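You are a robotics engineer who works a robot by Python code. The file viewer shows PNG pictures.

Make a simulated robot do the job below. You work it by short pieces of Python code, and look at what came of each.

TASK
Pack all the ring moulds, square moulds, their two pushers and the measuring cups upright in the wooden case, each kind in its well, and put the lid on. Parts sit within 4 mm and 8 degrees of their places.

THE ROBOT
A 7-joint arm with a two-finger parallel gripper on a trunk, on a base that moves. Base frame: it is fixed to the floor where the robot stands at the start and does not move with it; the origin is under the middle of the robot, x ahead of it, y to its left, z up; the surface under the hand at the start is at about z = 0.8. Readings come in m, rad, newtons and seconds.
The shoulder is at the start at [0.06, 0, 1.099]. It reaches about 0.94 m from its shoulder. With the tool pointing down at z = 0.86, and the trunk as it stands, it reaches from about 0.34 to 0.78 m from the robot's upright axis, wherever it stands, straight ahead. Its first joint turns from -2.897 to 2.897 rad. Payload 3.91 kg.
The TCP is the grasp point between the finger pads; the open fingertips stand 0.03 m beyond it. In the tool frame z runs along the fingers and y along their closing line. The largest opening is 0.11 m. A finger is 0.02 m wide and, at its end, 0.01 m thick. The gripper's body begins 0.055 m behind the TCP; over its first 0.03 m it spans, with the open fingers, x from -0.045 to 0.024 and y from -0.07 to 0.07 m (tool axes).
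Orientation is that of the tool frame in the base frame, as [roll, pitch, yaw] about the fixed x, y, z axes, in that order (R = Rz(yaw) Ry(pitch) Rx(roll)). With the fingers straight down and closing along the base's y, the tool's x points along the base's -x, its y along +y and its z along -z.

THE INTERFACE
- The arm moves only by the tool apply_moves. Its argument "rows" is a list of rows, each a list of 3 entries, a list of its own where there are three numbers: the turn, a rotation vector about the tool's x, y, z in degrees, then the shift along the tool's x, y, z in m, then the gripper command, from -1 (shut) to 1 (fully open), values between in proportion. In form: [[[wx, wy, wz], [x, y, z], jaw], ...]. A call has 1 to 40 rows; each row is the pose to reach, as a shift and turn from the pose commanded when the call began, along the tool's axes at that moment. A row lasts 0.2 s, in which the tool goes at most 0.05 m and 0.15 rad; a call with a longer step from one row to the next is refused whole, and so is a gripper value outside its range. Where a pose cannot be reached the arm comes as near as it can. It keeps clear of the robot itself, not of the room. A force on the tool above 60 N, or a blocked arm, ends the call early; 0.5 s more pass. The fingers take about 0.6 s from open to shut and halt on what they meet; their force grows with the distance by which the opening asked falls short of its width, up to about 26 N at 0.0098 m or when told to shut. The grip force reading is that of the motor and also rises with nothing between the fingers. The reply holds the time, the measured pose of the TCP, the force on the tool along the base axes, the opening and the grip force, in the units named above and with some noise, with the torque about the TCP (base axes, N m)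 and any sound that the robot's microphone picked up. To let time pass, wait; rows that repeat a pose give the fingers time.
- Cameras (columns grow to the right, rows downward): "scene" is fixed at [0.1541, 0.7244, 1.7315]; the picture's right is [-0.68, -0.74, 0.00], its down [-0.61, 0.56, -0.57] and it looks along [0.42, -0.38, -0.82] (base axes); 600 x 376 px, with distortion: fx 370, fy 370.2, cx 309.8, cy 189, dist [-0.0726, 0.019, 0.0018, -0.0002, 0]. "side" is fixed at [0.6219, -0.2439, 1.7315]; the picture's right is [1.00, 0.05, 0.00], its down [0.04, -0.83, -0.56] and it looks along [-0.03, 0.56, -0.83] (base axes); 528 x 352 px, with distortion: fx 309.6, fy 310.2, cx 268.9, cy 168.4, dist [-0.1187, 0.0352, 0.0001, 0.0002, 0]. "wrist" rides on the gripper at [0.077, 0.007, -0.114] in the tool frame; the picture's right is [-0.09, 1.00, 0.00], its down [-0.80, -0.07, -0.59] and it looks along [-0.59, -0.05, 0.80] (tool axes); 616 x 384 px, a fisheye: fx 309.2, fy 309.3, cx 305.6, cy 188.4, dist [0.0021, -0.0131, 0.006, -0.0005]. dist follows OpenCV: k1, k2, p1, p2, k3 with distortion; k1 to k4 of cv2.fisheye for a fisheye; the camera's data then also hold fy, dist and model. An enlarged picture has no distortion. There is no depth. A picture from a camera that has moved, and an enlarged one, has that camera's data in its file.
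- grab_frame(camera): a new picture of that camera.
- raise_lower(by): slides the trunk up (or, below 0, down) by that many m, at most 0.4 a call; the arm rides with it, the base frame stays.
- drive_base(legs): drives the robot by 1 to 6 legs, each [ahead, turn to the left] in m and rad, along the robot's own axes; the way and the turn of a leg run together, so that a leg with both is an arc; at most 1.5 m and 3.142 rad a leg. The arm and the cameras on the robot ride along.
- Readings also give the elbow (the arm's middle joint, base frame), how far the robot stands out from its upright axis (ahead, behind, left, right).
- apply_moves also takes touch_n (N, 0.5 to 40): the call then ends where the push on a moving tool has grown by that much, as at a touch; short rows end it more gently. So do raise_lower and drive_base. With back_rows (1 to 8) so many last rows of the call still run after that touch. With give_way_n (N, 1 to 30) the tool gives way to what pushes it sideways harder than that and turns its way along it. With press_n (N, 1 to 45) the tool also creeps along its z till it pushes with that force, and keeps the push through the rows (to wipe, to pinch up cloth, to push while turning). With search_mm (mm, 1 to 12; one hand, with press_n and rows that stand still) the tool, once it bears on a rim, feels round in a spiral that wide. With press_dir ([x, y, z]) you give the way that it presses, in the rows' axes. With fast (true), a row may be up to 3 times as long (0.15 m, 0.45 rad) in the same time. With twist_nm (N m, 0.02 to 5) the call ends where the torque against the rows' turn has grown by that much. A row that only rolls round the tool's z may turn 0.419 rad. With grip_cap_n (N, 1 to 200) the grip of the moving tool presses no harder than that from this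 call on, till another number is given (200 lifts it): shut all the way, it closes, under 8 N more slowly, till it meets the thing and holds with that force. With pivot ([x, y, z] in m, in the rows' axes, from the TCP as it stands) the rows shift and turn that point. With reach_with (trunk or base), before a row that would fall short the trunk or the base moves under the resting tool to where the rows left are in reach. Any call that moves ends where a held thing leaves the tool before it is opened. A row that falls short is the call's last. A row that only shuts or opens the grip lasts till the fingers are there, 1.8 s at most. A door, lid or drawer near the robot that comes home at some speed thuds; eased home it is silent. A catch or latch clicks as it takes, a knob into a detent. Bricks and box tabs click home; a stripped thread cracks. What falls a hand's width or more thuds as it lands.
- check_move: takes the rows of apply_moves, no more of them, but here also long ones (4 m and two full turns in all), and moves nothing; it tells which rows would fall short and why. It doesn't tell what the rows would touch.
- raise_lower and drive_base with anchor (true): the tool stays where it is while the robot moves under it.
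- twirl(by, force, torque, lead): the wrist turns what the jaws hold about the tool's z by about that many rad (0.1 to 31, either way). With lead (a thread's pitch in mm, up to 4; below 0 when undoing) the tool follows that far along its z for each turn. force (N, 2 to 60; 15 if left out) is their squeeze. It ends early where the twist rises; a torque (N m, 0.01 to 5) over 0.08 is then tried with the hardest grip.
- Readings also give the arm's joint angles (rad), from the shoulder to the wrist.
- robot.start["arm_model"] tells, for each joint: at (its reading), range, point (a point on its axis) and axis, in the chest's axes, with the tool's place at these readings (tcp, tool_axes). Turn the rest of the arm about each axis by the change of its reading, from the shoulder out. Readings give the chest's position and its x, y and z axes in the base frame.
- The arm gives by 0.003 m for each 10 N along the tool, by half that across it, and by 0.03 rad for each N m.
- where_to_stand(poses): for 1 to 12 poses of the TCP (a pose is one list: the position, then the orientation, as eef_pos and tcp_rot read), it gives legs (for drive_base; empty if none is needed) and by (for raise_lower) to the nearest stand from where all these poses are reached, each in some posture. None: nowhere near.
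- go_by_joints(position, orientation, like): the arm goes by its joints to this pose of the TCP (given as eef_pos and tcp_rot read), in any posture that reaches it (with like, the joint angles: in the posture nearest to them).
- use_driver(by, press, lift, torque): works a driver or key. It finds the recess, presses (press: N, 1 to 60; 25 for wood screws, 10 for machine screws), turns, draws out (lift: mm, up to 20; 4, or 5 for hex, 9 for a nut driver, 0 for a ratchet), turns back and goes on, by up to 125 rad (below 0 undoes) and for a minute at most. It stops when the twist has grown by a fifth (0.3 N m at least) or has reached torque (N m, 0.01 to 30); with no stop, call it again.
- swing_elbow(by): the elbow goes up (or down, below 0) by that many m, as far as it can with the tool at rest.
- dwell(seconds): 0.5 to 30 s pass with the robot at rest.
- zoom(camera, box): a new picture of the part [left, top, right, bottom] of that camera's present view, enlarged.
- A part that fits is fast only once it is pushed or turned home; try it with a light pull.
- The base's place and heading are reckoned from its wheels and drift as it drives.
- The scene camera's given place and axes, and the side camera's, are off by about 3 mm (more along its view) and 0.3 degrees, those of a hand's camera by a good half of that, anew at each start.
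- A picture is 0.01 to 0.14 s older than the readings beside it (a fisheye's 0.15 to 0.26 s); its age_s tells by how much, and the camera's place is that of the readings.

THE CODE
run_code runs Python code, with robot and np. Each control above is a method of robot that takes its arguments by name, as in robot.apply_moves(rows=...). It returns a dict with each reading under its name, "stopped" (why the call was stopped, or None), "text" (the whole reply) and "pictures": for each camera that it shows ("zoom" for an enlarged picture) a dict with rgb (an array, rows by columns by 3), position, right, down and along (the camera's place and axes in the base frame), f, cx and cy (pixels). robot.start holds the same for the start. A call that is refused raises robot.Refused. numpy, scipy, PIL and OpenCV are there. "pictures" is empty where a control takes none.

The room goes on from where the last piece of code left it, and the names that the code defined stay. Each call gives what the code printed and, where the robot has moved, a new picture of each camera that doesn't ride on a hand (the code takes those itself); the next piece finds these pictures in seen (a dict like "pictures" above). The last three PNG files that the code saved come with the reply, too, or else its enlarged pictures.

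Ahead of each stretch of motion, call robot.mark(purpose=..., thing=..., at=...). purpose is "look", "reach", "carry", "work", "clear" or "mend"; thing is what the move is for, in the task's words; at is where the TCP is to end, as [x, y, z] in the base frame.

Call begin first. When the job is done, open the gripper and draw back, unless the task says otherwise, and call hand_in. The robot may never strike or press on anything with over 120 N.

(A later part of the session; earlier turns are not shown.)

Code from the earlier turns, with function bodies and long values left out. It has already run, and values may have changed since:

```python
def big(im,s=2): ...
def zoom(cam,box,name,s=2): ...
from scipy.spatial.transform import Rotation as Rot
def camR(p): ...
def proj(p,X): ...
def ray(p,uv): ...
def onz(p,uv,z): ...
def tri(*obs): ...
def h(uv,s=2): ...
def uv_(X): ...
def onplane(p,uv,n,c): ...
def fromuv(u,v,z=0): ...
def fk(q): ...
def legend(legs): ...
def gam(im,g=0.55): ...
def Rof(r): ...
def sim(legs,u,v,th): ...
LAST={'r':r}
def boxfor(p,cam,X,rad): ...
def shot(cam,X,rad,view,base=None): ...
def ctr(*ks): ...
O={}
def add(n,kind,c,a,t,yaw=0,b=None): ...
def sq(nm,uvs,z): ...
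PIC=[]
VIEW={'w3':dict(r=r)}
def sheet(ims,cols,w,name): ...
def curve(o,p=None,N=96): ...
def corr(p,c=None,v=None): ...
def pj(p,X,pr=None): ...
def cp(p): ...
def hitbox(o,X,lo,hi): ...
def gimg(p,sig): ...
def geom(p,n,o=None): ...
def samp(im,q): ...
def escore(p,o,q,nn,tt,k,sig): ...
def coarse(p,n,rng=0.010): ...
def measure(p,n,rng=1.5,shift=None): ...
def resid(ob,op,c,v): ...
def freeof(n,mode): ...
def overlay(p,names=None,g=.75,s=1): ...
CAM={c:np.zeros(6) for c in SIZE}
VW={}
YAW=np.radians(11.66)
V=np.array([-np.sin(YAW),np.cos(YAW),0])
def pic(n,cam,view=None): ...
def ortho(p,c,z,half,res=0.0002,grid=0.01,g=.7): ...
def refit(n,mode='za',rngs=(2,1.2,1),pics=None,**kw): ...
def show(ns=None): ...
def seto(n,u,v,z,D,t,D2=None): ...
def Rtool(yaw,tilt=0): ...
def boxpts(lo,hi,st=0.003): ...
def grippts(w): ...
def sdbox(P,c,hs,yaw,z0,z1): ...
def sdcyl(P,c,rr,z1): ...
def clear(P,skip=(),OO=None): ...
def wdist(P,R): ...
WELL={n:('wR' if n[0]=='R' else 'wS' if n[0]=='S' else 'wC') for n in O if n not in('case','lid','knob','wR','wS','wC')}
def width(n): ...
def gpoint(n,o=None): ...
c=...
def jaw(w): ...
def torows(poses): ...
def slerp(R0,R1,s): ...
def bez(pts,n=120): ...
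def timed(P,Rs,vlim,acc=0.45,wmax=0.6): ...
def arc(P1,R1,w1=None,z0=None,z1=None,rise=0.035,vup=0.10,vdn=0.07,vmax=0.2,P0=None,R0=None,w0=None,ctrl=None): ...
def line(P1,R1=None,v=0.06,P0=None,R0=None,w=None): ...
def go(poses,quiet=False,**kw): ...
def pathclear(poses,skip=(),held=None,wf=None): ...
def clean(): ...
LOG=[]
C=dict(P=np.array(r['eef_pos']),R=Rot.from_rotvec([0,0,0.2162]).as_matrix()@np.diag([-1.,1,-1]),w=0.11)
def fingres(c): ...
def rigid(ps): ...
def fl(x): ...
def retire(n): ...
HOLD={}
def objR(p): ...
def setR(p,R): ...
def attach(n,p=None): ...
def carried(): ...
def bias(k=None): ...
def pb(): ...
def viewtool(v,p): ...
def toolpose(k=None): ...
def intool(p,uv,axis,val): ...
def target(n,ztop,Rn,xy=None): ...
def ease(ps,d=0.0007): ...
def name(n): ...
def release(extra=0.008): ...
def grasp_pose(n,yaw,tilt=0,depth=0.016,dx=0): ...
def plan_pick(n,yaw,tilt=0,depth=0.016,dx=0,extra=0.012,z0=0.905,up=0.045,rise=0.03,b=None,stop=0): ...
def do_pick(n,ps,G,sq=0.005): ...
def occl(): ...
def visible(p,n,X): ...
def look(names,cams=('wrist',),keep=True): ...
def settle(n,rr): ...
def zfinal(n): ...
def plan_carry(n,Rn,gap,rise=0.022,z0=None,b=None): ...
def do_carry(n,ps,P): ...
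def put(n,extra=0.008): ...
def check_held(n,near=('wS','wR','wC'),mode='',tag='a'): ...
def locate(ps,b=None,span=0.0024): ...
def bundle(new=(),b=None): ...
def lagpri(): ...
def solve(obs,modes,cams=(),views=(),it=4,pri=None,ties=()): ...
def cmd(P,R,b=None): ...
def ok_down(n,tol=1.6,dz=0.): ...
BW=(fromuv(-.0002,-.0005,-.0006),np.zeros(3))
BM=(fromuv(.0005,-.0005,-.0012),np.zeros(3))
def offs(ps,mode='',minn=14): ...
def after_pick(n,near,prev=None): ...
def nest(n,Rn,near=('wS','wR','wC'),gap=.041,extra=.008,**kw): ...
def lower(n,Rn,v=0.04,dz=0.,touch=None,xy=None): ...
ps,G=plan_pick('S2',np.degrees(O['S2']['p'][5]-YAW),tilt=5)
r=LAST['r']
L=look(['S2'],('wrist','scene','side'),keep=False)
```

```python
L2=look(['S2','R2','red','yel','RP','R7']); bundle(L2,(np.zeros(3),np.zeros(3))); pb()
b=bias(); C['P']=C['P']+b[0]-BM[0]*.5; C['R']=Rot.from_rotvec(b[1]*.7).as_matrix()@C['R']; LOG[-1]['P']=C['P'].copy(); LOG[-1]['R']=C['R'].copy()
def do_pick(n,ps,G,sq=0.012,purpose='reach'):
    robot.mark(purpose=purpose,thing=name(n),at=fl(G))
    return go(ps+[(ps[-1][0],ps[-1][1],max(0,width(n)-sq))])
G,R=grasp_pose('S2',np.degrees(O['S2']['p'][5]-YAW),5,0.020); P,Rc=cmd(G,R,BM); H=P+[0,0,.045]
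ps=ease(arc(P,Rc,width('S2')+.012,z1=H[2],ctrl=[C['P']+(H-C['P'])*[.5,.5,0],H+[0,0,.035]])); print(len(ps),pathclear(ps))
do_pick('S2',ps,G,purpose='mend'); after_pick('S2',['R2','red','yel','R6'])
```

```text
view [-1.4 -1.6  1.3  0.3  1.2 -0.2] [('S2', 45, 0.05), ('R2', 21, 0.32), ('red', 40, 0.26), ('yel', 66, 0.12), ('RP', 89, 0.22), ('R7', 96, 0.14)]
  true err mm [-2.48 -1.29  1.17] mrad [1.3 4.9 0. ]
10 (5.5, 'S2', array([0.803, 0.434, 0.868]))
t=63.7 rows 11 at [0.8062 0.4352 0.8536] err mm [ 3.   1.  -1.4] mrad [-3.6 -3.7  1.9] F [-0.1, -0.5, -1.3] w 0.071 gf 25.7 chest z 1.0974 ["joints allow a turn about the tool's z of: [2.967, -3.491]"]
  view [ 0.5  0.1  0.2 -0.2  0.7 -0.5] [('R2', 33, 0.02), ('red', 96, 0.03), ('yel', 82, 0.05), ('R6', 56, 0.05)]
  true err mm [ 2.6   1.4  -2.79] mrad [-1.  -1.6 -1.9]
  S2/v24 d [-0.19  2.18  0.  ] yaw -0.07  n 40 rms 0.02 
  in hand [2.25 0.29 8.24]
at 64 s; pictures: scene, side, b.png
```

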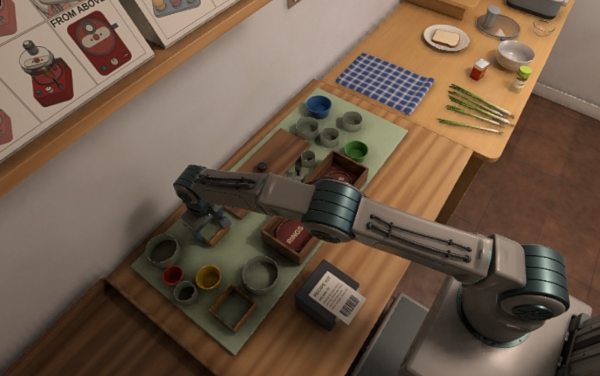

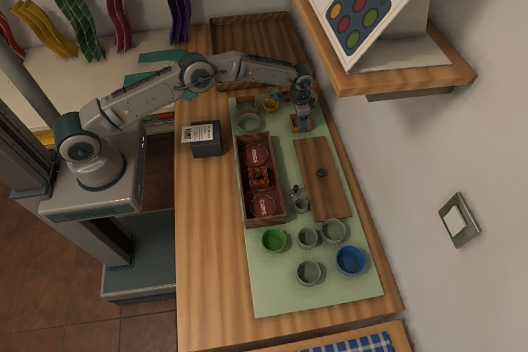

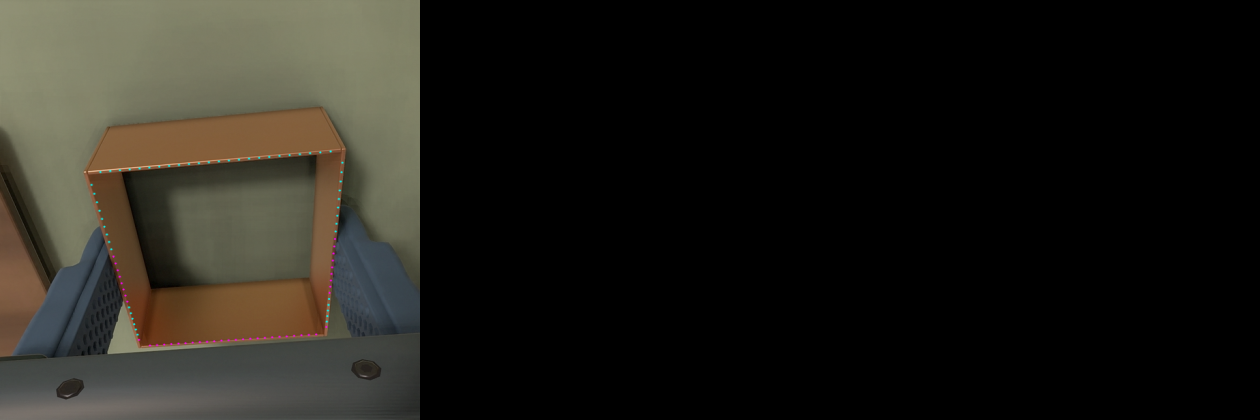

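```python
PIC[:]=[p for p in PIC if p['view']!='v23']; VW.pop('v23',None); bundle(); bundle()
b=bias(); b0=bias(22); C['P']=C['P']+b[0]-b0[0]; C['R']=Rot.from_rotvec(b[1]-b0[1]).as_matrix()@C['R']; LOG[-1]['P']=C['P'].copy(); LOG[-1]['R']=C['R'].copy(); pb()
O['S2']['p'][2]=O[HOLD['src']]['p'][2]; L=look(['S2'],keep=False); O['S2']['p'][2]=O[HOLD['src']]['p'][2]; O['S2']['p'][6:]=0; res=offs(L); attach('S2',res['S2','wrist']); carried()
MAT=O['R1']['p'][2]-.035
_go=go if '_go' not in globals() else _go
def go(poses,**kw):
    r=_go(poses,**kw)
    if r['stopped']:
        C['P']=np.array(r['eef_pos']); C['R']=Rof(r); LOG[-1]['P']=C['P'].copy(); LOG[-1]['R']=C['R'].copy()
        if not kw.get('touch_n'): raise RuntimeError('stopped')
    return r
arc.__defaults__=tuple(0.08 if x==0.10 else x for x in arc.__defaults__)
ps,P=plan_carry('S2',Rtool(0,5),0.041,b=BW); do_carry('S2',ps,P); check_held('S2')
```

```text
true err mm [-0.4  -0.03 -1.33] mrad [ 0.   3.3 -1.6]
  S2/v24 d [ 0.04 -0.14  0.  ] yaw -0.02  n 53 rms 0.08 
  in hand [2.21 0.15 8.29]
S2 16 rows; hand (22.2, 'mat', array([0.806, 0.436, 0.859])) part (16.4, 'case', array([0.62 , 0.218, 0.902])) | every row is in reach
STOPPED stopped in row 10: the held thing left the tool; the commanded pose is now the measured one
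clock: 66.0
eef_pos: [0.6379, 0.4776, 0.9392]
tcp_rot: [-3.14, 0.092, -2.939]
ft_force: [1.3, 1.1, 0.0]
wrist_torque: [-0.03, 0.02, -0.01]
grip_width: 0.0598
grasp_force: 0.0
joint angles: [-0.307, 0.838, -0.286, 1.408, 0.272, 0.84, -0.037]
elbow: [0.3236, 0.4099, 1.3227]
joints allow a turn about the tool's z of: [3.491, -3.665]
trunk travel left (down, up): [-0.542, 0.068]
robot x, y, heading: [-0.009, 0.2526, 0.216]
stands out: [0.718, 0.252, 0.269, 0.258]
chest position: [-0.0062, 0.2552, 1.0956]
chest axes: [[0.9767, 0.2146, -0.0007], [-0.2146, 0.9767, -0.0012], [0.0005, 0.0013, 1.0]]
stopped in row 10: the held thing left the tool; the commanded pose is now the measured one
t=66.0 rows 16 at [0.7213 0.3388 0.9392] err mm [114.  137.1  37.4] mrad [-0.6 -3.3  1.9] F [1.3, 1.1, 0.0] w 0.0598 gf 0.0 chest z 1.0956 ["joints allow a turn about the tool's z of: [3.491, -3.665]", 'stopped in row 10: the held thing left the tool; the commanded pose is now the measured one']
Traceback (most recent call last):
  File "code52", line 14, in <module>
    ps,P=plan_carry('S2',Rtool(0,5),0.041,b=BW); do_carry('S2',ps,P); check_held('S2')
                                                 ~~~~~~~~^^^^^^^^^^^
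  File "code40", line 52, in do_carry
    robot.mark(purpose='carry',thing=name(n),at=fl(P)); return go(ps)
                                                               ~~^^^^
  File "code52", line 11, in go
    if not kw.get('touch_n'): raise RuntimeError('stopped')
                              ^^^^^^^^^^^^^^^^^^^^^^^^^^^^^
RuntimeError: stopped
at 66 s; pictures: scene, side, 357_zoom.png
```

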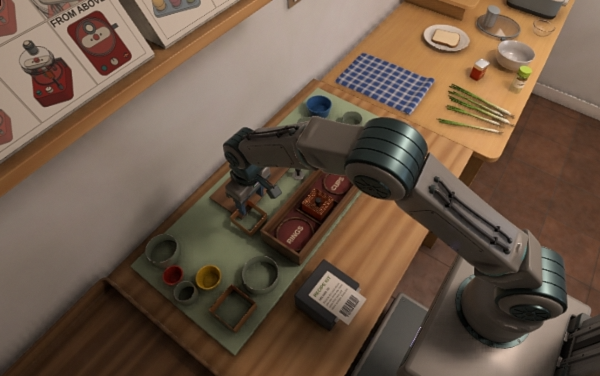

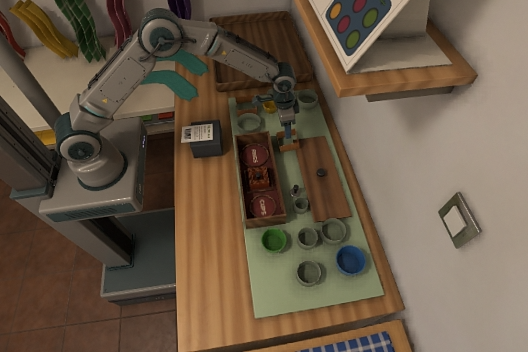

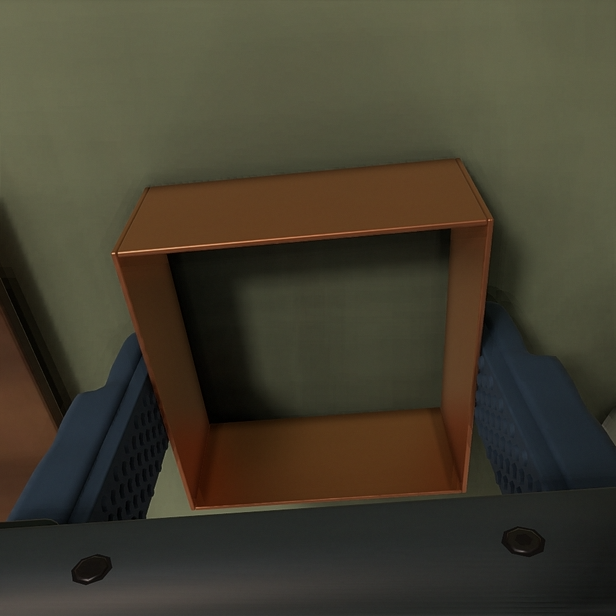

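```python
HOLD.clear(); C['w']=width('S2')-.012
v='v%d'%len(LOG); VIEW[v]=dict(r={k:x for k,x in LAST['r'].items() if k!='pictures'}); wb=robot.grab_frame(camera='wrist')['pictures']['wrist']; VIEW[v]['wb']=wb; viewtool(v,wb)
X=fromuv(.725,.345,.84)
L=[shot(c,X,.075,v if c=='wrist' else c,wb if c=='wrist' else None) for c in('wrist','scene','side')]
for p in L: p['objs']=['S2']
sheet([gam(p['rgb'],.7) for p in L]+[gam(wb['rgb'],.7)],2,800,'a')
```

```text
at 66 s; pictures: a.png
```

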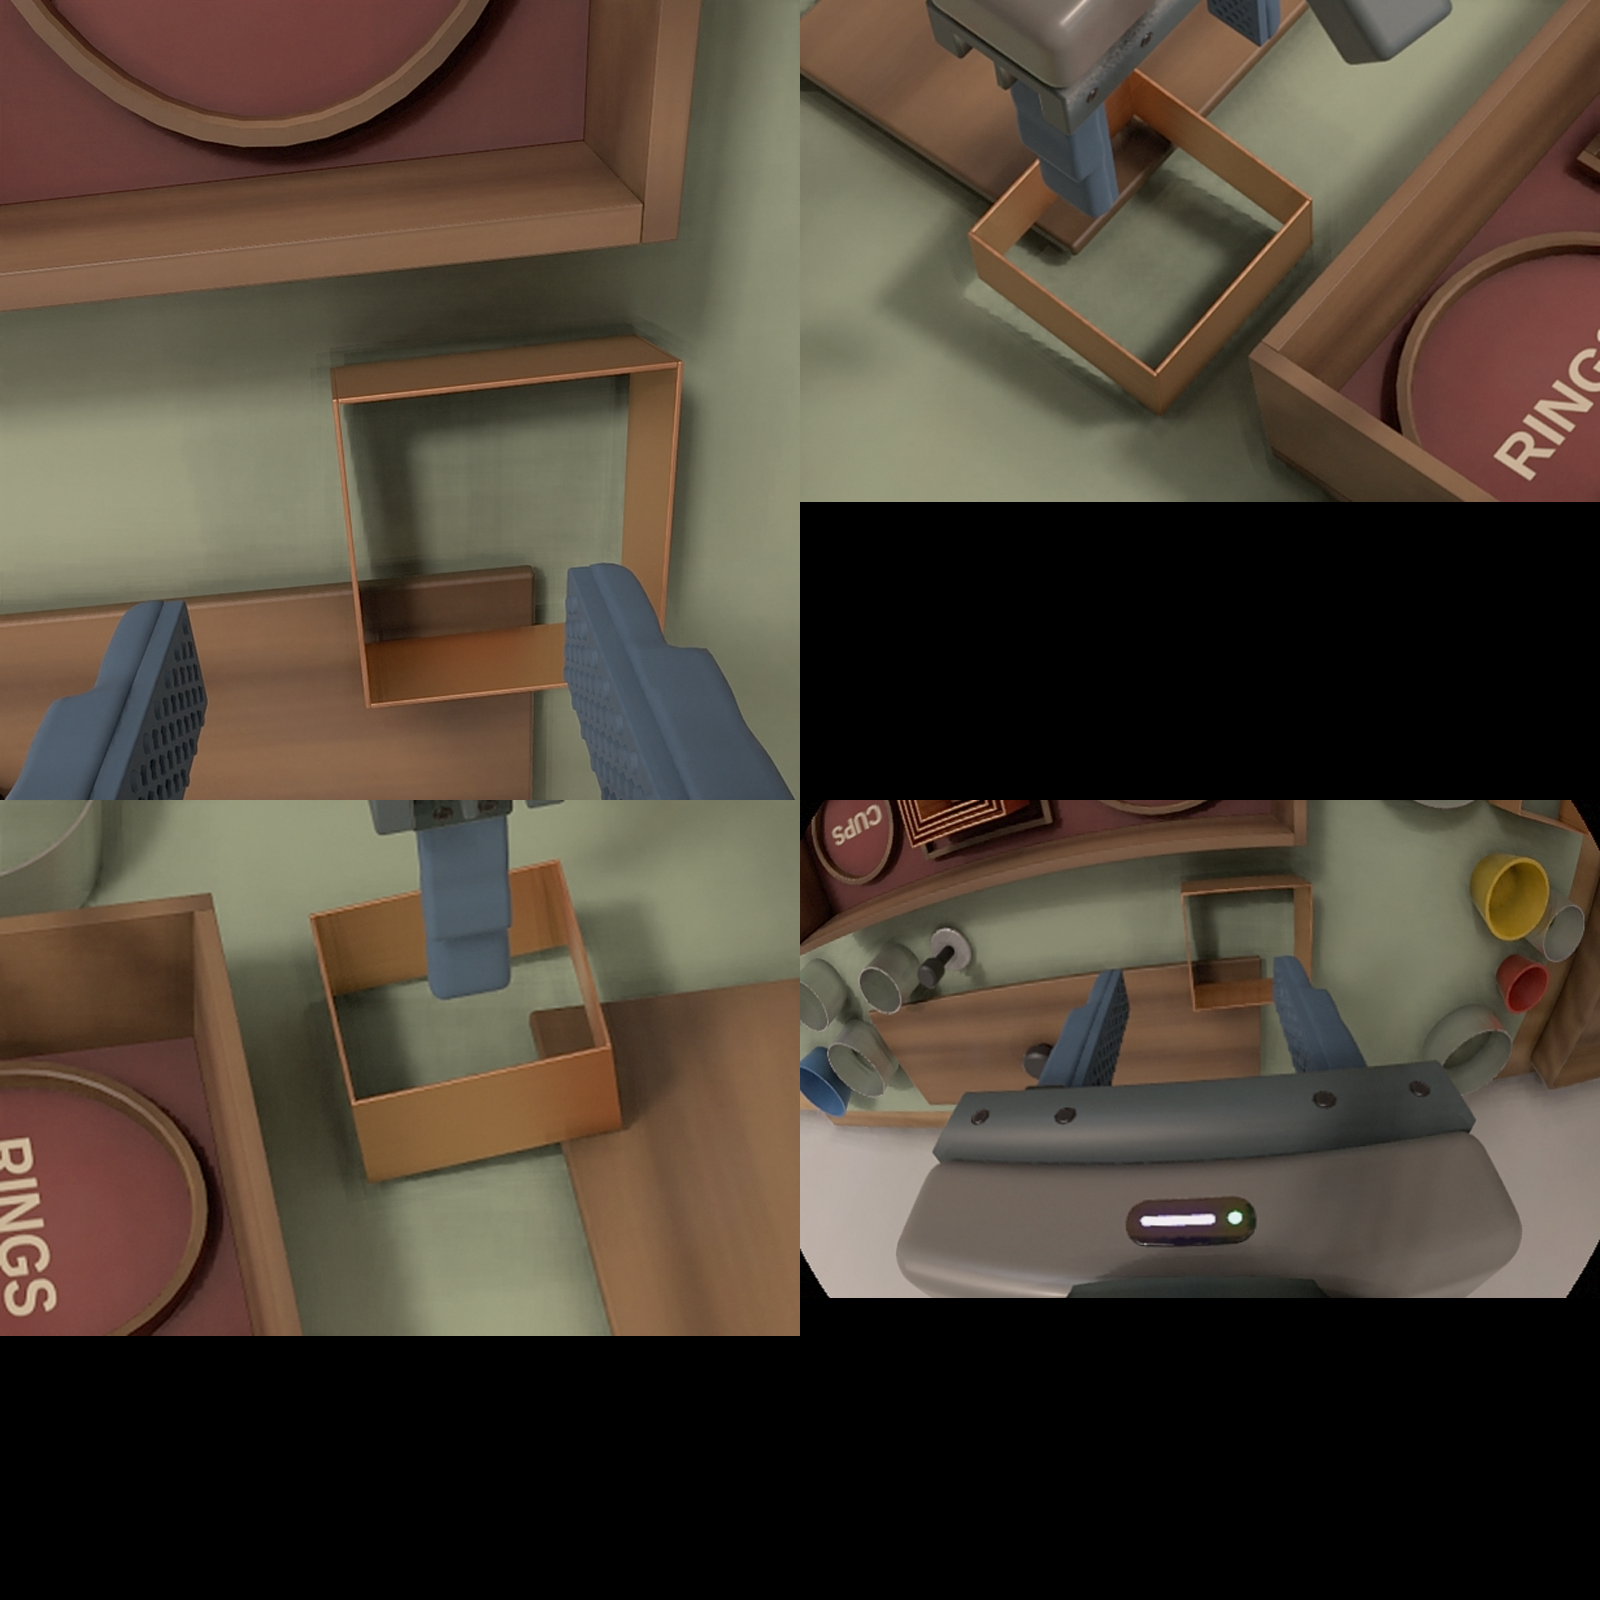

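```python
k=800/616; k2=800/600; k3=800/528
cs=[((333,401),(1310,200),(354,1103)),((681,361),(1157,373),(311,916)),((368,707),(1135,72),(610,1046))]
X=[tri((cp(L[1]),((b[0]-800)/k2,b[1]/k2)),(cp(L[2]),(c[0]/k3,(c[1]-800)/k3)))[0] for a,b,c in cs]; print([uv_(x) for x in X])
ey=X[1]-X[0]; ex=X[2]-X[0]; cen=X[0]+(ex+ey)/2; ez=np.cross(ex,ey); Rm=np.array([ex/np.linalg.norm(ex),ey/np.linalg.norm(ey),ez/np.linalg.norm(ez)]).T; u_,_,vt=np.linalg.svd(Rm)
O['S2']['p'][:3]=cen; setR(O['S2']['p'],u_@vt)
print(refit('S2','zt',(2,1,.8),pics=L[1:])); show(['S2']); Ro=objR(O['S2']['p']); print('axes',[uv_(Ro[:,i]).round(3) for i in range(3)])
L2=look(['wR','RP','R7','yel','red','R6']); bundle(L2,(np.zeros(3),np.zeros(3))); pb(); offs(L[:1])
L3=look(['lid','case'],('scene','side'),keep=False); offs(L3)
sheet([overlay(p) for p in L+L3],3,560,'a')
```

```text
[array([0.6997, 0.3155, 0.8463]), array([0.7001, 0.3856, 0.8435]), array([0.7688, 0.3155, 0.8562])]
[('scene', 89, 0.24), ('side', 87, 0.15)]
S2    [0.7349 0.3507 0.8503] D 71.5  yaw -0.69 tilt [-0.5 -9.8]
axes [array([ 0.986, -0.009,  0.166]), array([ 0.015,  0.999, -0.04 ]), array([-0.165,  0.042,  0.985])]
  view [-3.1 -2.  -3.1 -3.3  1.1  0.6] [('wR', 13, 0.25), ('RP', 37, 0.26), ('R7', 25, 0.24), ('yel', 31, 0.39), ('red', 37, 0.35), ('R6', 55, 0.54)]
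  true err mm [-2.22 -2.01 -2.74] mrad [ 1.2  1.7 -1.2]
  S2/v25 d [2.41 2.35 0.  ] yaw 0.47  n 36 rms 0.09 
  lid/scene d [0.34 0.18 0.  ] yaw 0.19  n 65 rms 0.29 POOR
  lid/side d [-0.67  0.25  0.  ] yaw 0.09  n 85 rms 0.18 POOR
  case/scene d [ 0.26 -0.08  0.  ] yaw 0.07  n 86 rms 0.11 
  case/side d [0.08 0.41 0.  ] yaw 0.04  n 96 rms 0.08
at 66 s; pictures: a.png
```

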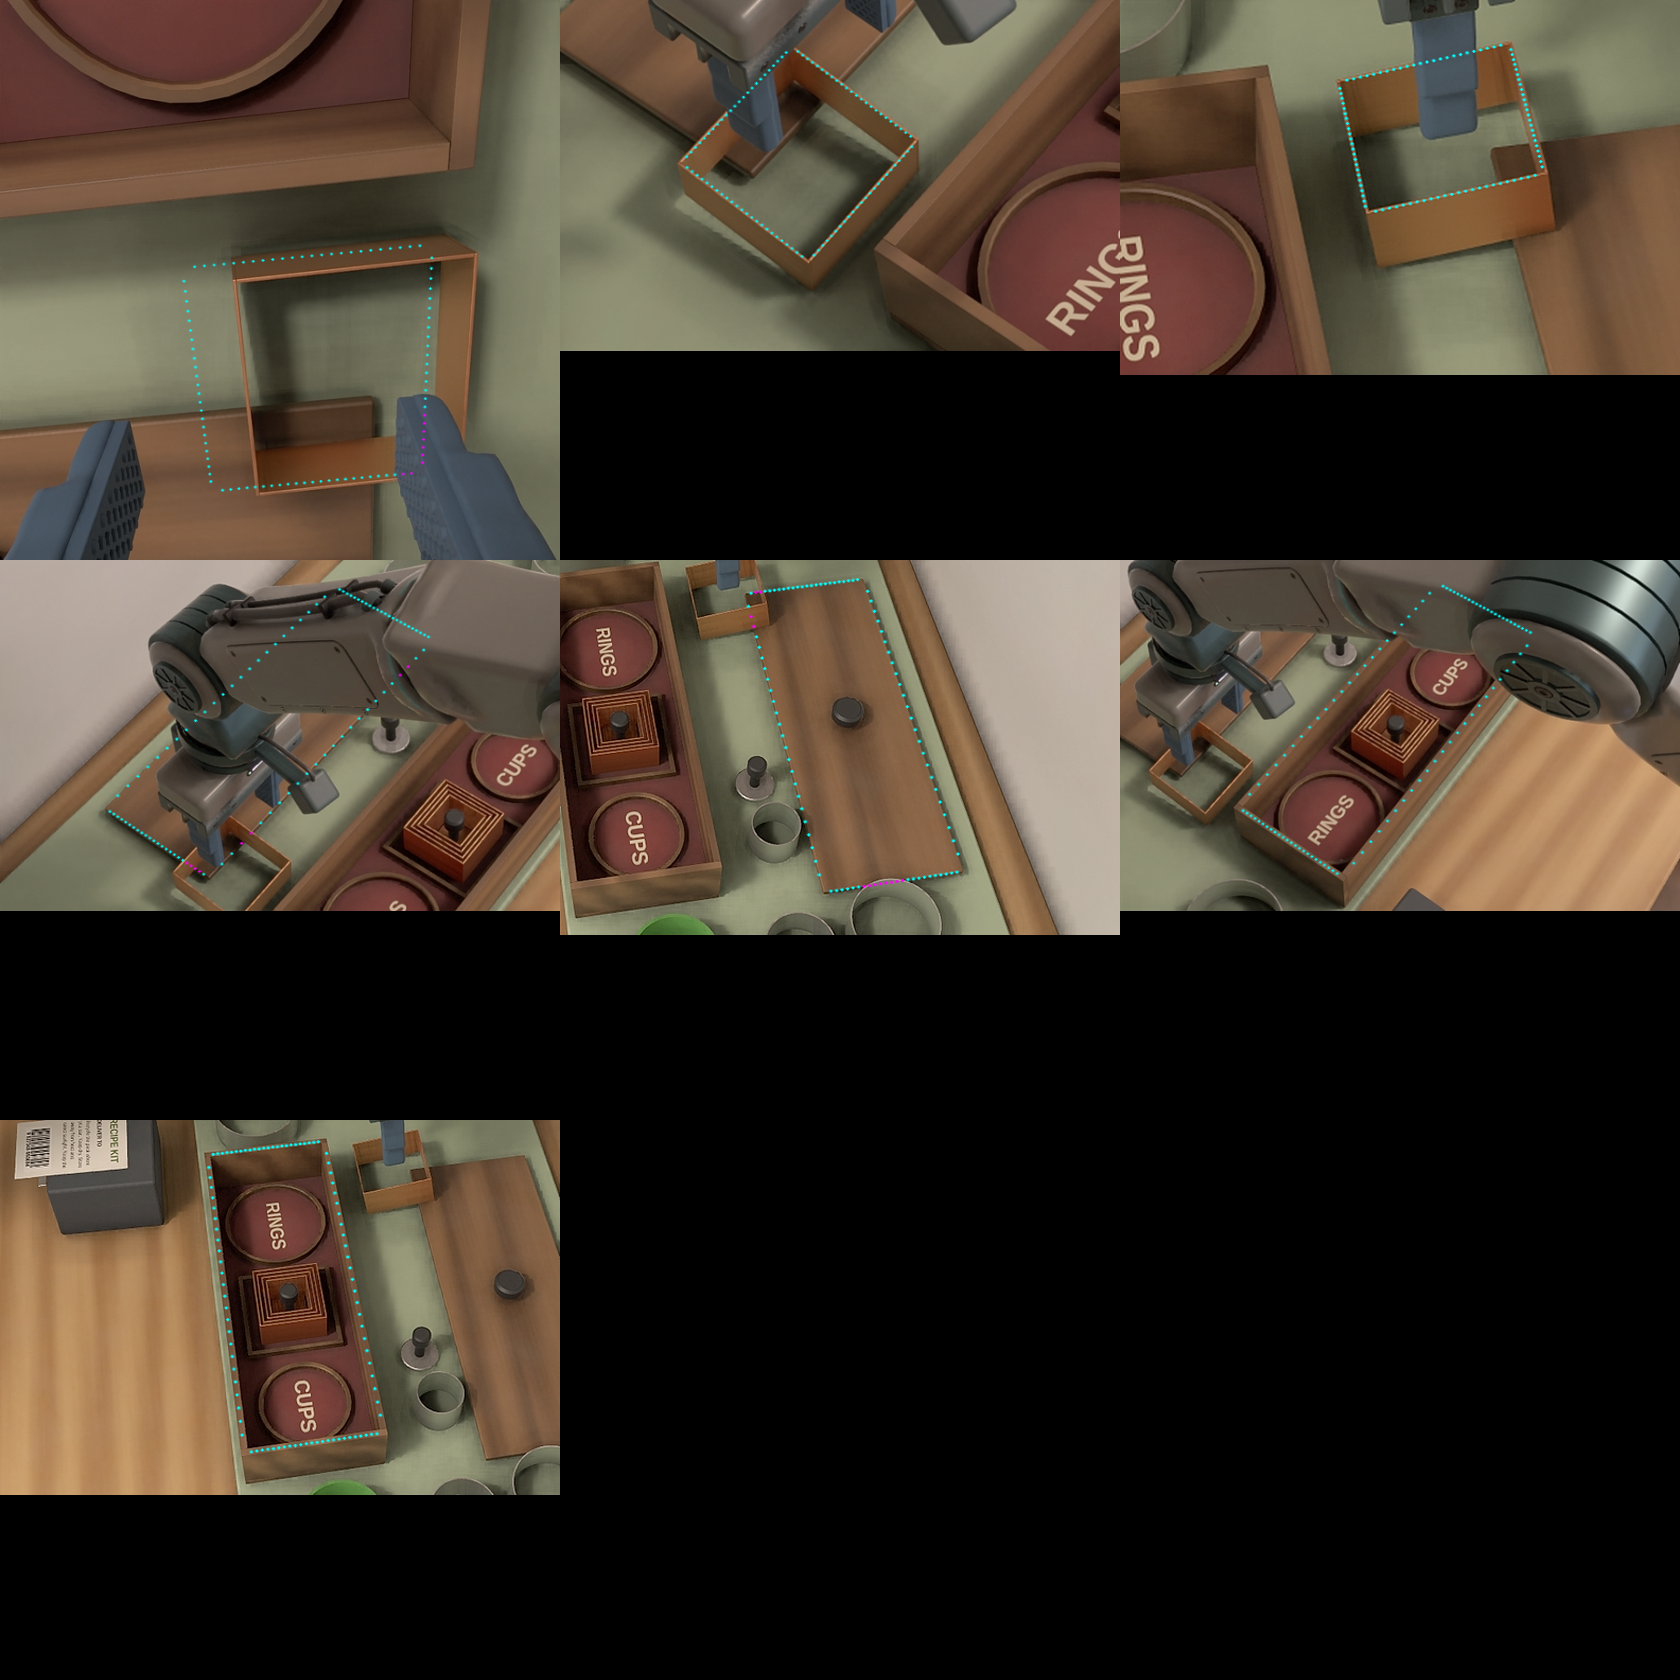

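```python
PIC[:]=[p for p in PIC if p['view']!='v25']; VW.pop('v25',None); bundle(); bundle()
r=robot.dwell(seconds=0.5); LAST['r']=r; print(uv_(np.array(r['eef_pos'])),uv_(C['P']))
C['P']=np.array(r['eef_pos']); C['R']=Rof(r); LOG.append(dict(r={k:v for k,v in r.items() if k!='pictures'},P=C['P'].copy(),R=C['R'].copy(),w=C['w']))
O['S2']['p'][3]=O['S2_m22']['p'][3]
L2=look(['wR','RP','R7','yel','red','R6','R2']); bundle(L2,(np.zeros(3),np.zeros(3))); pb()
L=look(['S2'],('wrist','scene','side'),keep=False)
print(refit('S2','zt',(2,1.5,1,.8),pics=L)); show(['S2','wS','R1']); Ro=objR(O['S2']['p']); print('axes',[uv_(Ro[:,i]).round(3) for i in range(3)])
sheet([overlay(p) for p in L],3,560,'a'); clean()
```

```text
[0.7216 0.3374 0.9397] [0.7213 0.3388 0.9392]
  view [ 0.3  0.7 -0.5 -1.2  0.7 -0.5] [('wR', 44, 0.09), ('RP', 91, 0.12), ('R7', 96, 0.02), ('yel', 96, 0.04), ('red', 96, 0.04), ('R6', 96, 0.04), ('R2', 37, 0.04)]
  true err mm [-0.01  0.3  -0.28] mrad [0.5 2.9 0.1]
[('v26', 85, 0.05), ('scene', 90, 0.07), ('side', 87, 0.04)]
S2    [0.7349 0.3505 0.8505] D 72.2  yaw -0.35 tilt [-1.  -9.1]
wS    [0.6056 0.2013 0.8245] D 92.2  yaw -0.14 
R1    [0.6042 0.4588 0.8438] D 92.1   
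axes [array([ 0.988, -0.002,  0.152]), array([ 0.01 ,  0.999, -0.047]), array([-0.152,  0.048,  0.987])]
at 67 s; pictures: scene, side, a.png
```

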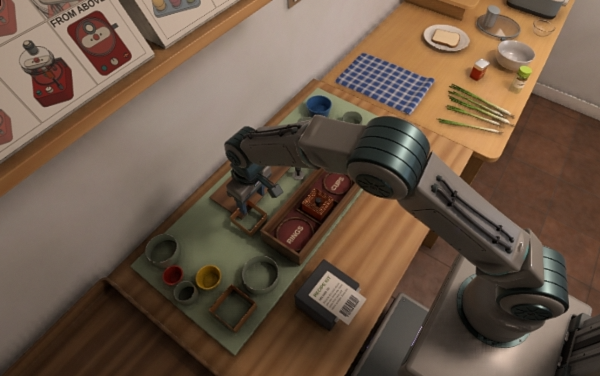

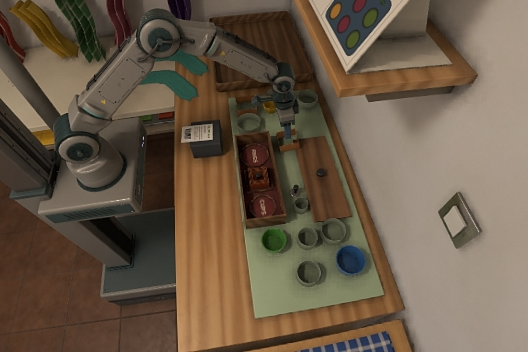

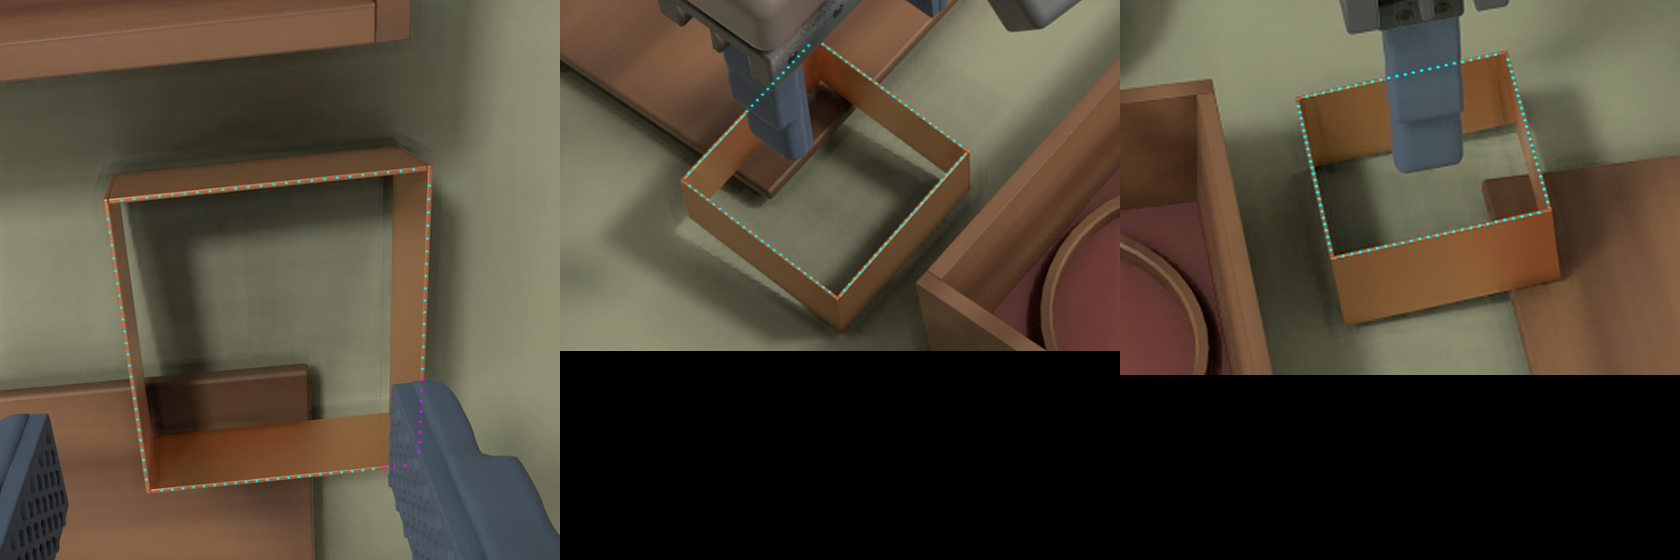

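```python
b=bias(); C['P']=C['P']+b[0]-fromuv(.0002,-.0002,-.0008); C['R']=Rot.from_rotvec(b[1]-.001*V).as_matrix()@C['R']; LOG[-1]['P']=C['P'].copy(); LOG[-1]['R']=C['R'].copy()
R=Ro@np.diag([-1.,1,-1]); G=O['S2']['p'][:3]-R[:,2]*0.010; P,Rc=cmd(G,R,(fromuv(.0002,-.0002,-.001),np.zeros(3)))
H=P-R[:,2]*0.032
s=np.linspace(0,1,120); mid=bez([C['P'],C['P']+(H-C['P'])*.4,H-R[:,2]*.02,H]); Pp=np.concatenate([mid,np.linspace(H,P,30)[1:]]); ss=np.r_[3*s**2-2*s**3,np.ones(29)]
kk=timed(Pp,[slerp(C['R'],Rc,q) for q in ss],np.full(len(Pp),.06)); ii=np.arange(len(Pp))
ps=ease([(np.array([np.interp(q,ii,Pp[:,j]) for j in range(3)]),slerp(C['R'],Rc,np.interp(q,ii,ss)),width('S2')+.014) for q in kk])
print(len(ps),pathclear(ps,('S2',)))
do_pick('S2',ps,G,purpose='mend')
def inhand(n,mode='zt',cams=('wrist',),rngs=(1.5,1,.6)):
    L=look([n],cams,keep=False); old=HOLD['P'].copy() if HOLD else None
    if len(L)==1:
        sh,q=coarse(L[0],n,.004); solve([measure(L[0],n,.8,sh)],{n:''})
    print('  fit',refit(n,mode,rngs,pics=L)); attach(n); print('  axis in hand',HOLD['R'][:,2].round(3)); return L
L2=look(['RP','R7','yel','red','R6','R2']); bundle(L2,BM); pb()
L=inhand('S2',cams=('wrist','scene','side')); HOLD['src']='S2_m22'
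robot.mark(purpose='mend',thing=name('S2'),at=fl(C['P']+[0,0,.015]))
go(ease(line(C['P']+[0,0,.015],v=.04)))
L2=look(['RP','R7','yel','red','R6','R2']); bundle(L2,BM); pb()
L1=inhand('S2',cams=('wrist',))
sheet([overlay(p) for p in L+L1],2,560,'a'); clean()
```

```text
9 (21.4, 'lid', array([0.733, 0.351, 0.861]))
t=69.0 rows 10 at [0.7344 0.3498 0.8622] err mm [ 1.2 -1.4  0.8] mrad [-2.5 -0.9  5.1] F [0.6, -0.2, 0.7] w 0.0711 gf 25.9 chest z 1.0977 ["joints allow a turn about the tool's z of: [3.491, -3.84]"]
  view [-0.8  1.   0.2 -1.   1.5 -1.4] [('RP', 78, 0.2), ('R7', 48, 0.01), ('yel', 83, 0.11), ('red', 68, 0.03), ('R6', 22, 0.03)]
  true err mm [ 0.15 -0.93 -0.38] mrad [-0.9  1.7  4.3]
  fit [('v27', 58, 0.06), ('scene', 64, 0.14), ('side', 70, 0.03)]
  in hand [-0.   -0.2  10.43]
  axis in hand [ 0.006 -0.001 -1.   ]
t=70.1 rows 4 at [0.7335 0.3513 0.8762] err mm [ 0.3  0.1 -0.2] mrad [-2.5  1.1  6.1] F [-0.1, -0.3, -0.1] w 0.0711 gf 26.1 chest z 1.0977 ["joints allow a turn about the tool's z of: [3.491, -3.84]"]
  view [-0.4 -0.6 -0.8  1.4 -0.2 -1.2] [('RP', 81, 0.21), ('R7', 64, 0.01), ('yel', 96, 0.07), ('red', 96, 0.03), ('R6', 34, 0.04)]
  true err mm [-0.02 -1.05 -1.51] mrad [-0.9  2.7  4.5]
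  fit [('v28', 52, 0.01)]
  in hand [ 0.07 -0.16 10.3 ]
  axis in hand [-0.    -0.001 -1.   ]
at 70 s; pictures: scene, side, a.png
```

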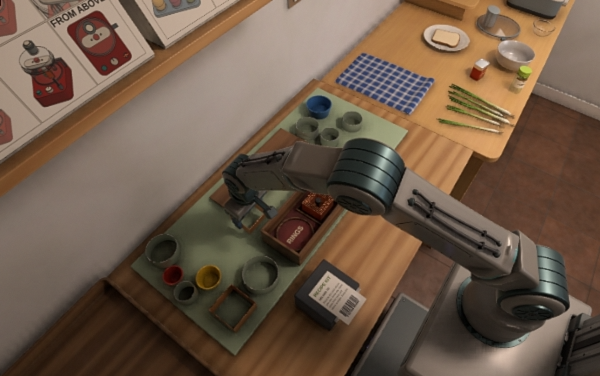

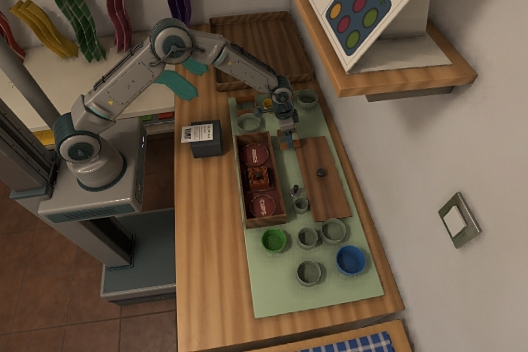

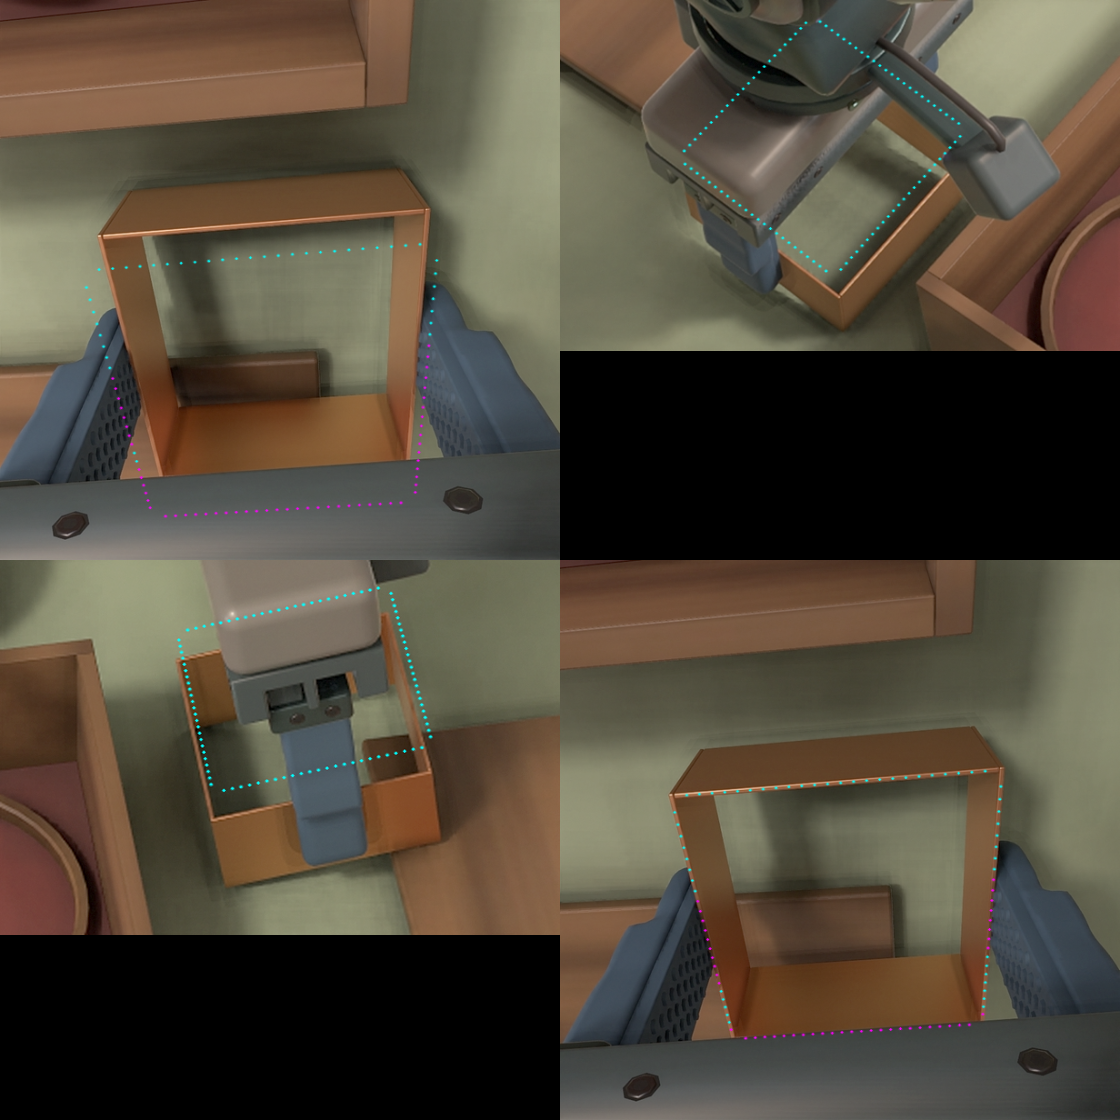

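```python
MAT=O['R1']['p'][2]-.035
BW2=(BW[0]+fromuv(0,-.0004),np.array([0,0,.003]))
ps,P=plan_carry('S2',Rtool(0),0.041,b=BW2,z0=0.04); do_carry('S2',ps,P); good=check_held('S2'); print(good)
```

```text
S2 12 rows; hand (25.0, 'S3', array([0.606, 0.202, 0.904])) part (15.8, 'case', array([0.713, 0.326, 0.908])) | every row is in reach
t=72.7 rows 12 at [0.6064 0.2003 0.9044] err mm [ 0.5 -2.1  0.6] mrad [-1.6  0.2 -0.5] F [0.1, -0.7, -0.9] w 0.0711 gf 26.5 chest z 1.0977 ["joints allow a turn about the tool's z of: [4.014, -3.84]"]
  view [-0.5 -0.8  3.9 -0.9 -0.4 -0.6] [('wS', 33, 0.07), ('wR', 78, 0.1), ('wC', 78, 0.1)]
  true err mm [ 0.07 -2.77  2.86] mrad [-1.7 -2.5 -0.8]
  in hand [ 0.09 -0.15 10.3 ]
  in-hand change [ 0.02  0.   -0.  ] n 54 rms 0.03
  from its place mm [ 0.25 -1.93 44.46] yaw -0.28 tilt [-0.06 -0.16]
True
at 73 s; pictures: scene, side, a.png
```

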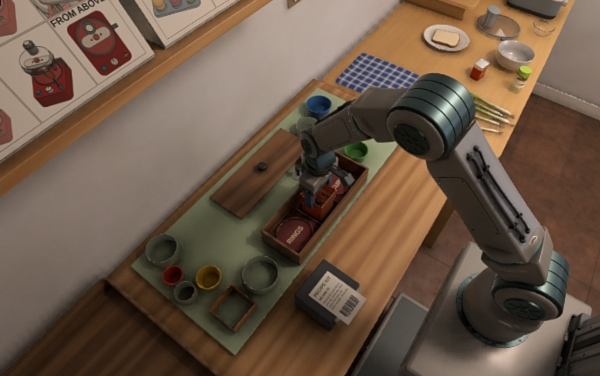

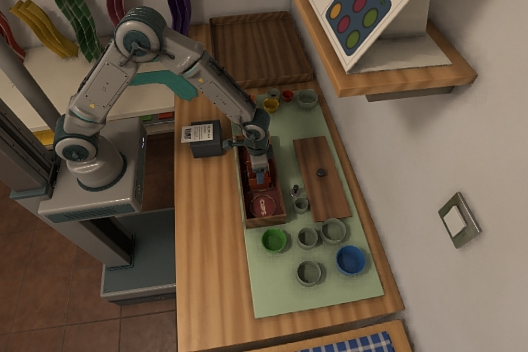

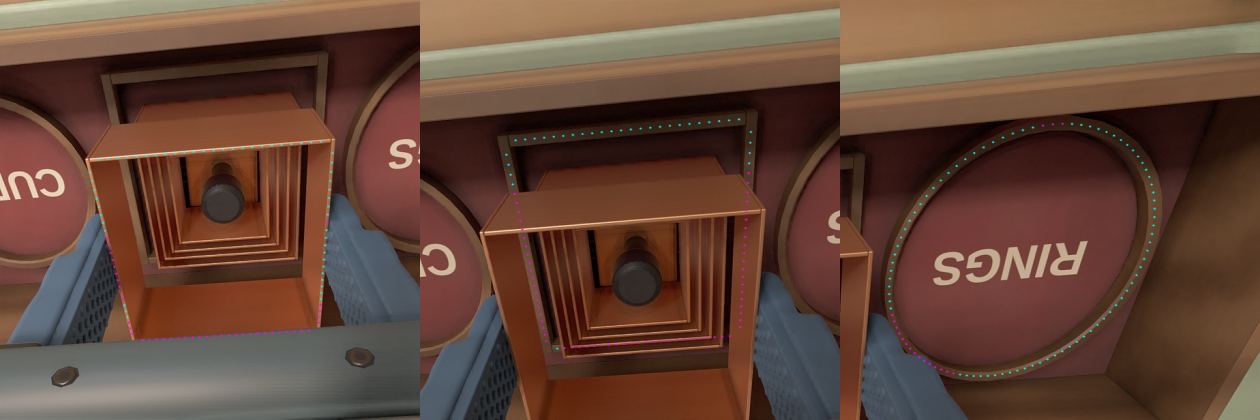

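```python
def fixed_held(n):
    carried(); p0=O[n]['p'].copy(); L=look([n],('scene','side'),keep=False)
    P,R=toolpose(); g=LAST['r']['grip_width']/2
    O[n]['p'][2]-=P[2]-(C['P'][2]-.0006)
    for rng in (1.2,.8,.6):
        ob=[]
        for p in L:
            o=measure(p,n,rng)
            if o is None: continue
            X=curve(O[n])[0][o['i']]; pos=corr(p)[0]; oo=(pos-P)@R; Y=(X-P)@R; ok=np.ones(len(X),bool)
            for lo,hi in [([-.048,-.075,-.12],[.027,.075,-.052]),([-.06,-.06,-.3],[.06,.06,-.11]),([.02,-.03,-.17],[.115,.04,-.095]),([-.013,g-.001,-.06],[.013,g+.02,.032]),([-.013,-g-.02,-.06],[.013,-g+.001,.032])]: ok&=~hitbox(oo,Y,lo,hi)
            for k in('i','m','nn'): o[k]=o[k][ok]
            ob.append(o)
        sd=solve(ob,{n:'z'})
    q=O[n]['p'].copy(); d=q[:3]-np.r_[O[WELL[n]]['p'][:2],zfinal(n)] if n in WELL else q[:3]-p0[:3]
    print('  fixed cams: from its place',(1000*uv_(d)).round(2),'+-',(1000*sd['o',n]).round(2),[(len(o['i']),round(float(o.get('rms',-1)),2)) for o in ob]); ims=[overlay(p) for p in L]; O[n]['p'][:]=p0
    return q,ims
q,ims=fixed_held('S2'); sheet(ims,2,600,'a'); clean()
```

```text
fixed cams: from its place [ 0.57 -1.74 41.12] +- [0.11 0.18 4.75 0.27] [(29, 0.03), (35, 0.02)]
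at 73 s; pictures: a.png
```

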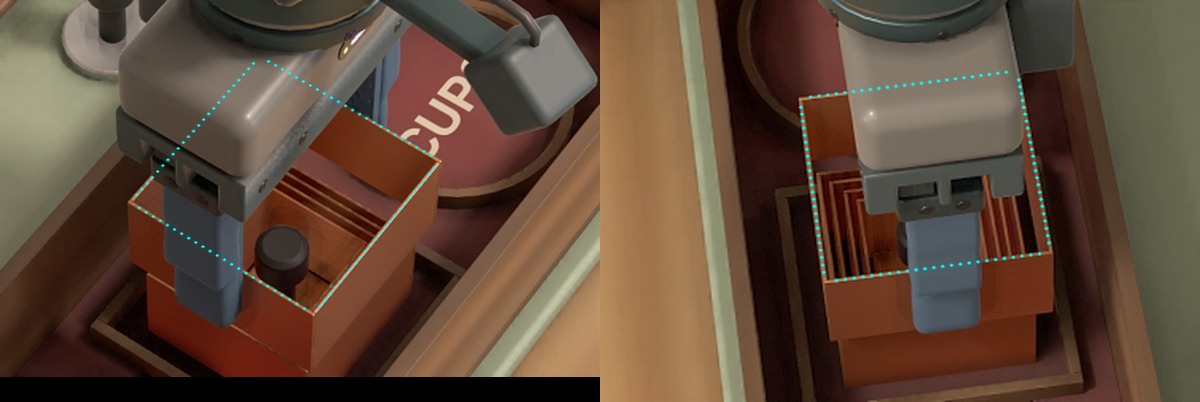

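```python
def rebase(b0=BW):
    b=bias(); d=b[0]-b0[0]; d[2]=0; C['P']=C['P']+d; LOG[-1]['P']=C['P'].copy()
rebase()
lower('S2',Rtool(0)); good=check_held('S2'); assert ok_down('S2'); put('S2',.009)
ps,G=plan_pick('S1',np.degrees(O['S1']['p'][5]-YAW),depth=.018,extra=.009,up=.05); c=pathclear(ps,('S2',)); print(c); assert c[0]>3
do_pick('S1',ps,G); after_pick('S1',['R1','yel','R6'],'S2')
```

```text
t=74.4 rows 7 at [0.6067 0.2036 0.8638] err mm [0.7 1.2 1. ] mrad [-0.1 -0.3 -0.5] F [-1.6, -0.5, -0.5] w 0.0711 gf 26.0 chest z 1.0977 ["joints allow a turn about the tool's z of: [4.014, -3.84]"]
  view [-0.1 -0.5  1.  -0.4 -0.6  0.3] [('wS', 31, 0.03), ('wR', 67, 0.16), ('wC', 78, 0.1)]
  true err mm [0.29 0.51 0.3 ] mrad [-0.1 -1.2 -0.4]
  in hand [ 0.09 -0.11 10.3 ]
  in-hand change [0.01 0.04 0.  ] n 50 rms 0.02
  from its place mm [0.46 1.44 0.9 ] yaw 0.05 tilt [0.07 0.1 ]
t=74.9 rows 1 at [0.607  0.2037 0.8637] err mm [1.1 1.3 0.9] mrad [-0.1 -0.3 -0.5] F [0.0, -0.4, 0.1] w 0.0807 gf 0.2 chest z 1.0977 ['mean force: [-0.01, 0.06, -0.17]', "joints allow a turn about the tool's z of: [4.014, -3.84]"]
S1 18 rows; clearance (3.5, 'S2', array([0.606, 0.202, 0.869])) | every row is in reach | wrist dist 0.592
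(4.0, 'S1', array([0.604, 0.564, 0.866]))
t=79.2 rows 19 at [0.6039 0.5658 0.857 ] err mm [-0.   1.5 -0. ] mrad [ 1.6 -4.   0.6] F [0.5, 0.2, 0.1] w 0.0794 gf 25.9 chest z 1.0979 ["joints allow a turn about the tool's z of: [3.142, -4.189]"]
  view [-0.1  0.5 -0.4  0.3 -0.   0. ] [('R1', 56, 0.04)]
  true err mm [-0.33  0.74 -0.55] mrad [ 0.1 -3.8 -0.8]
  S1/v32 d [0.3  1.42 0.  ] yaw -0.02  n 56 rms 0.07 
  in hand [-1.07  0.06 12.57]
  S2/scene d [ 0.11 -0.4   0.  ] yaw -0.01  n 96 rms 0.03 
  S2/side d [ 0.09 -0.24  0.  ] yaw 0.02  n 96 rms 0.04 
  from well: {'scene': array([0.6, 1.1]), 'side': array([0.5, 1.2])}
at 79 s; pictures: scene, side, a.png, b.png
```

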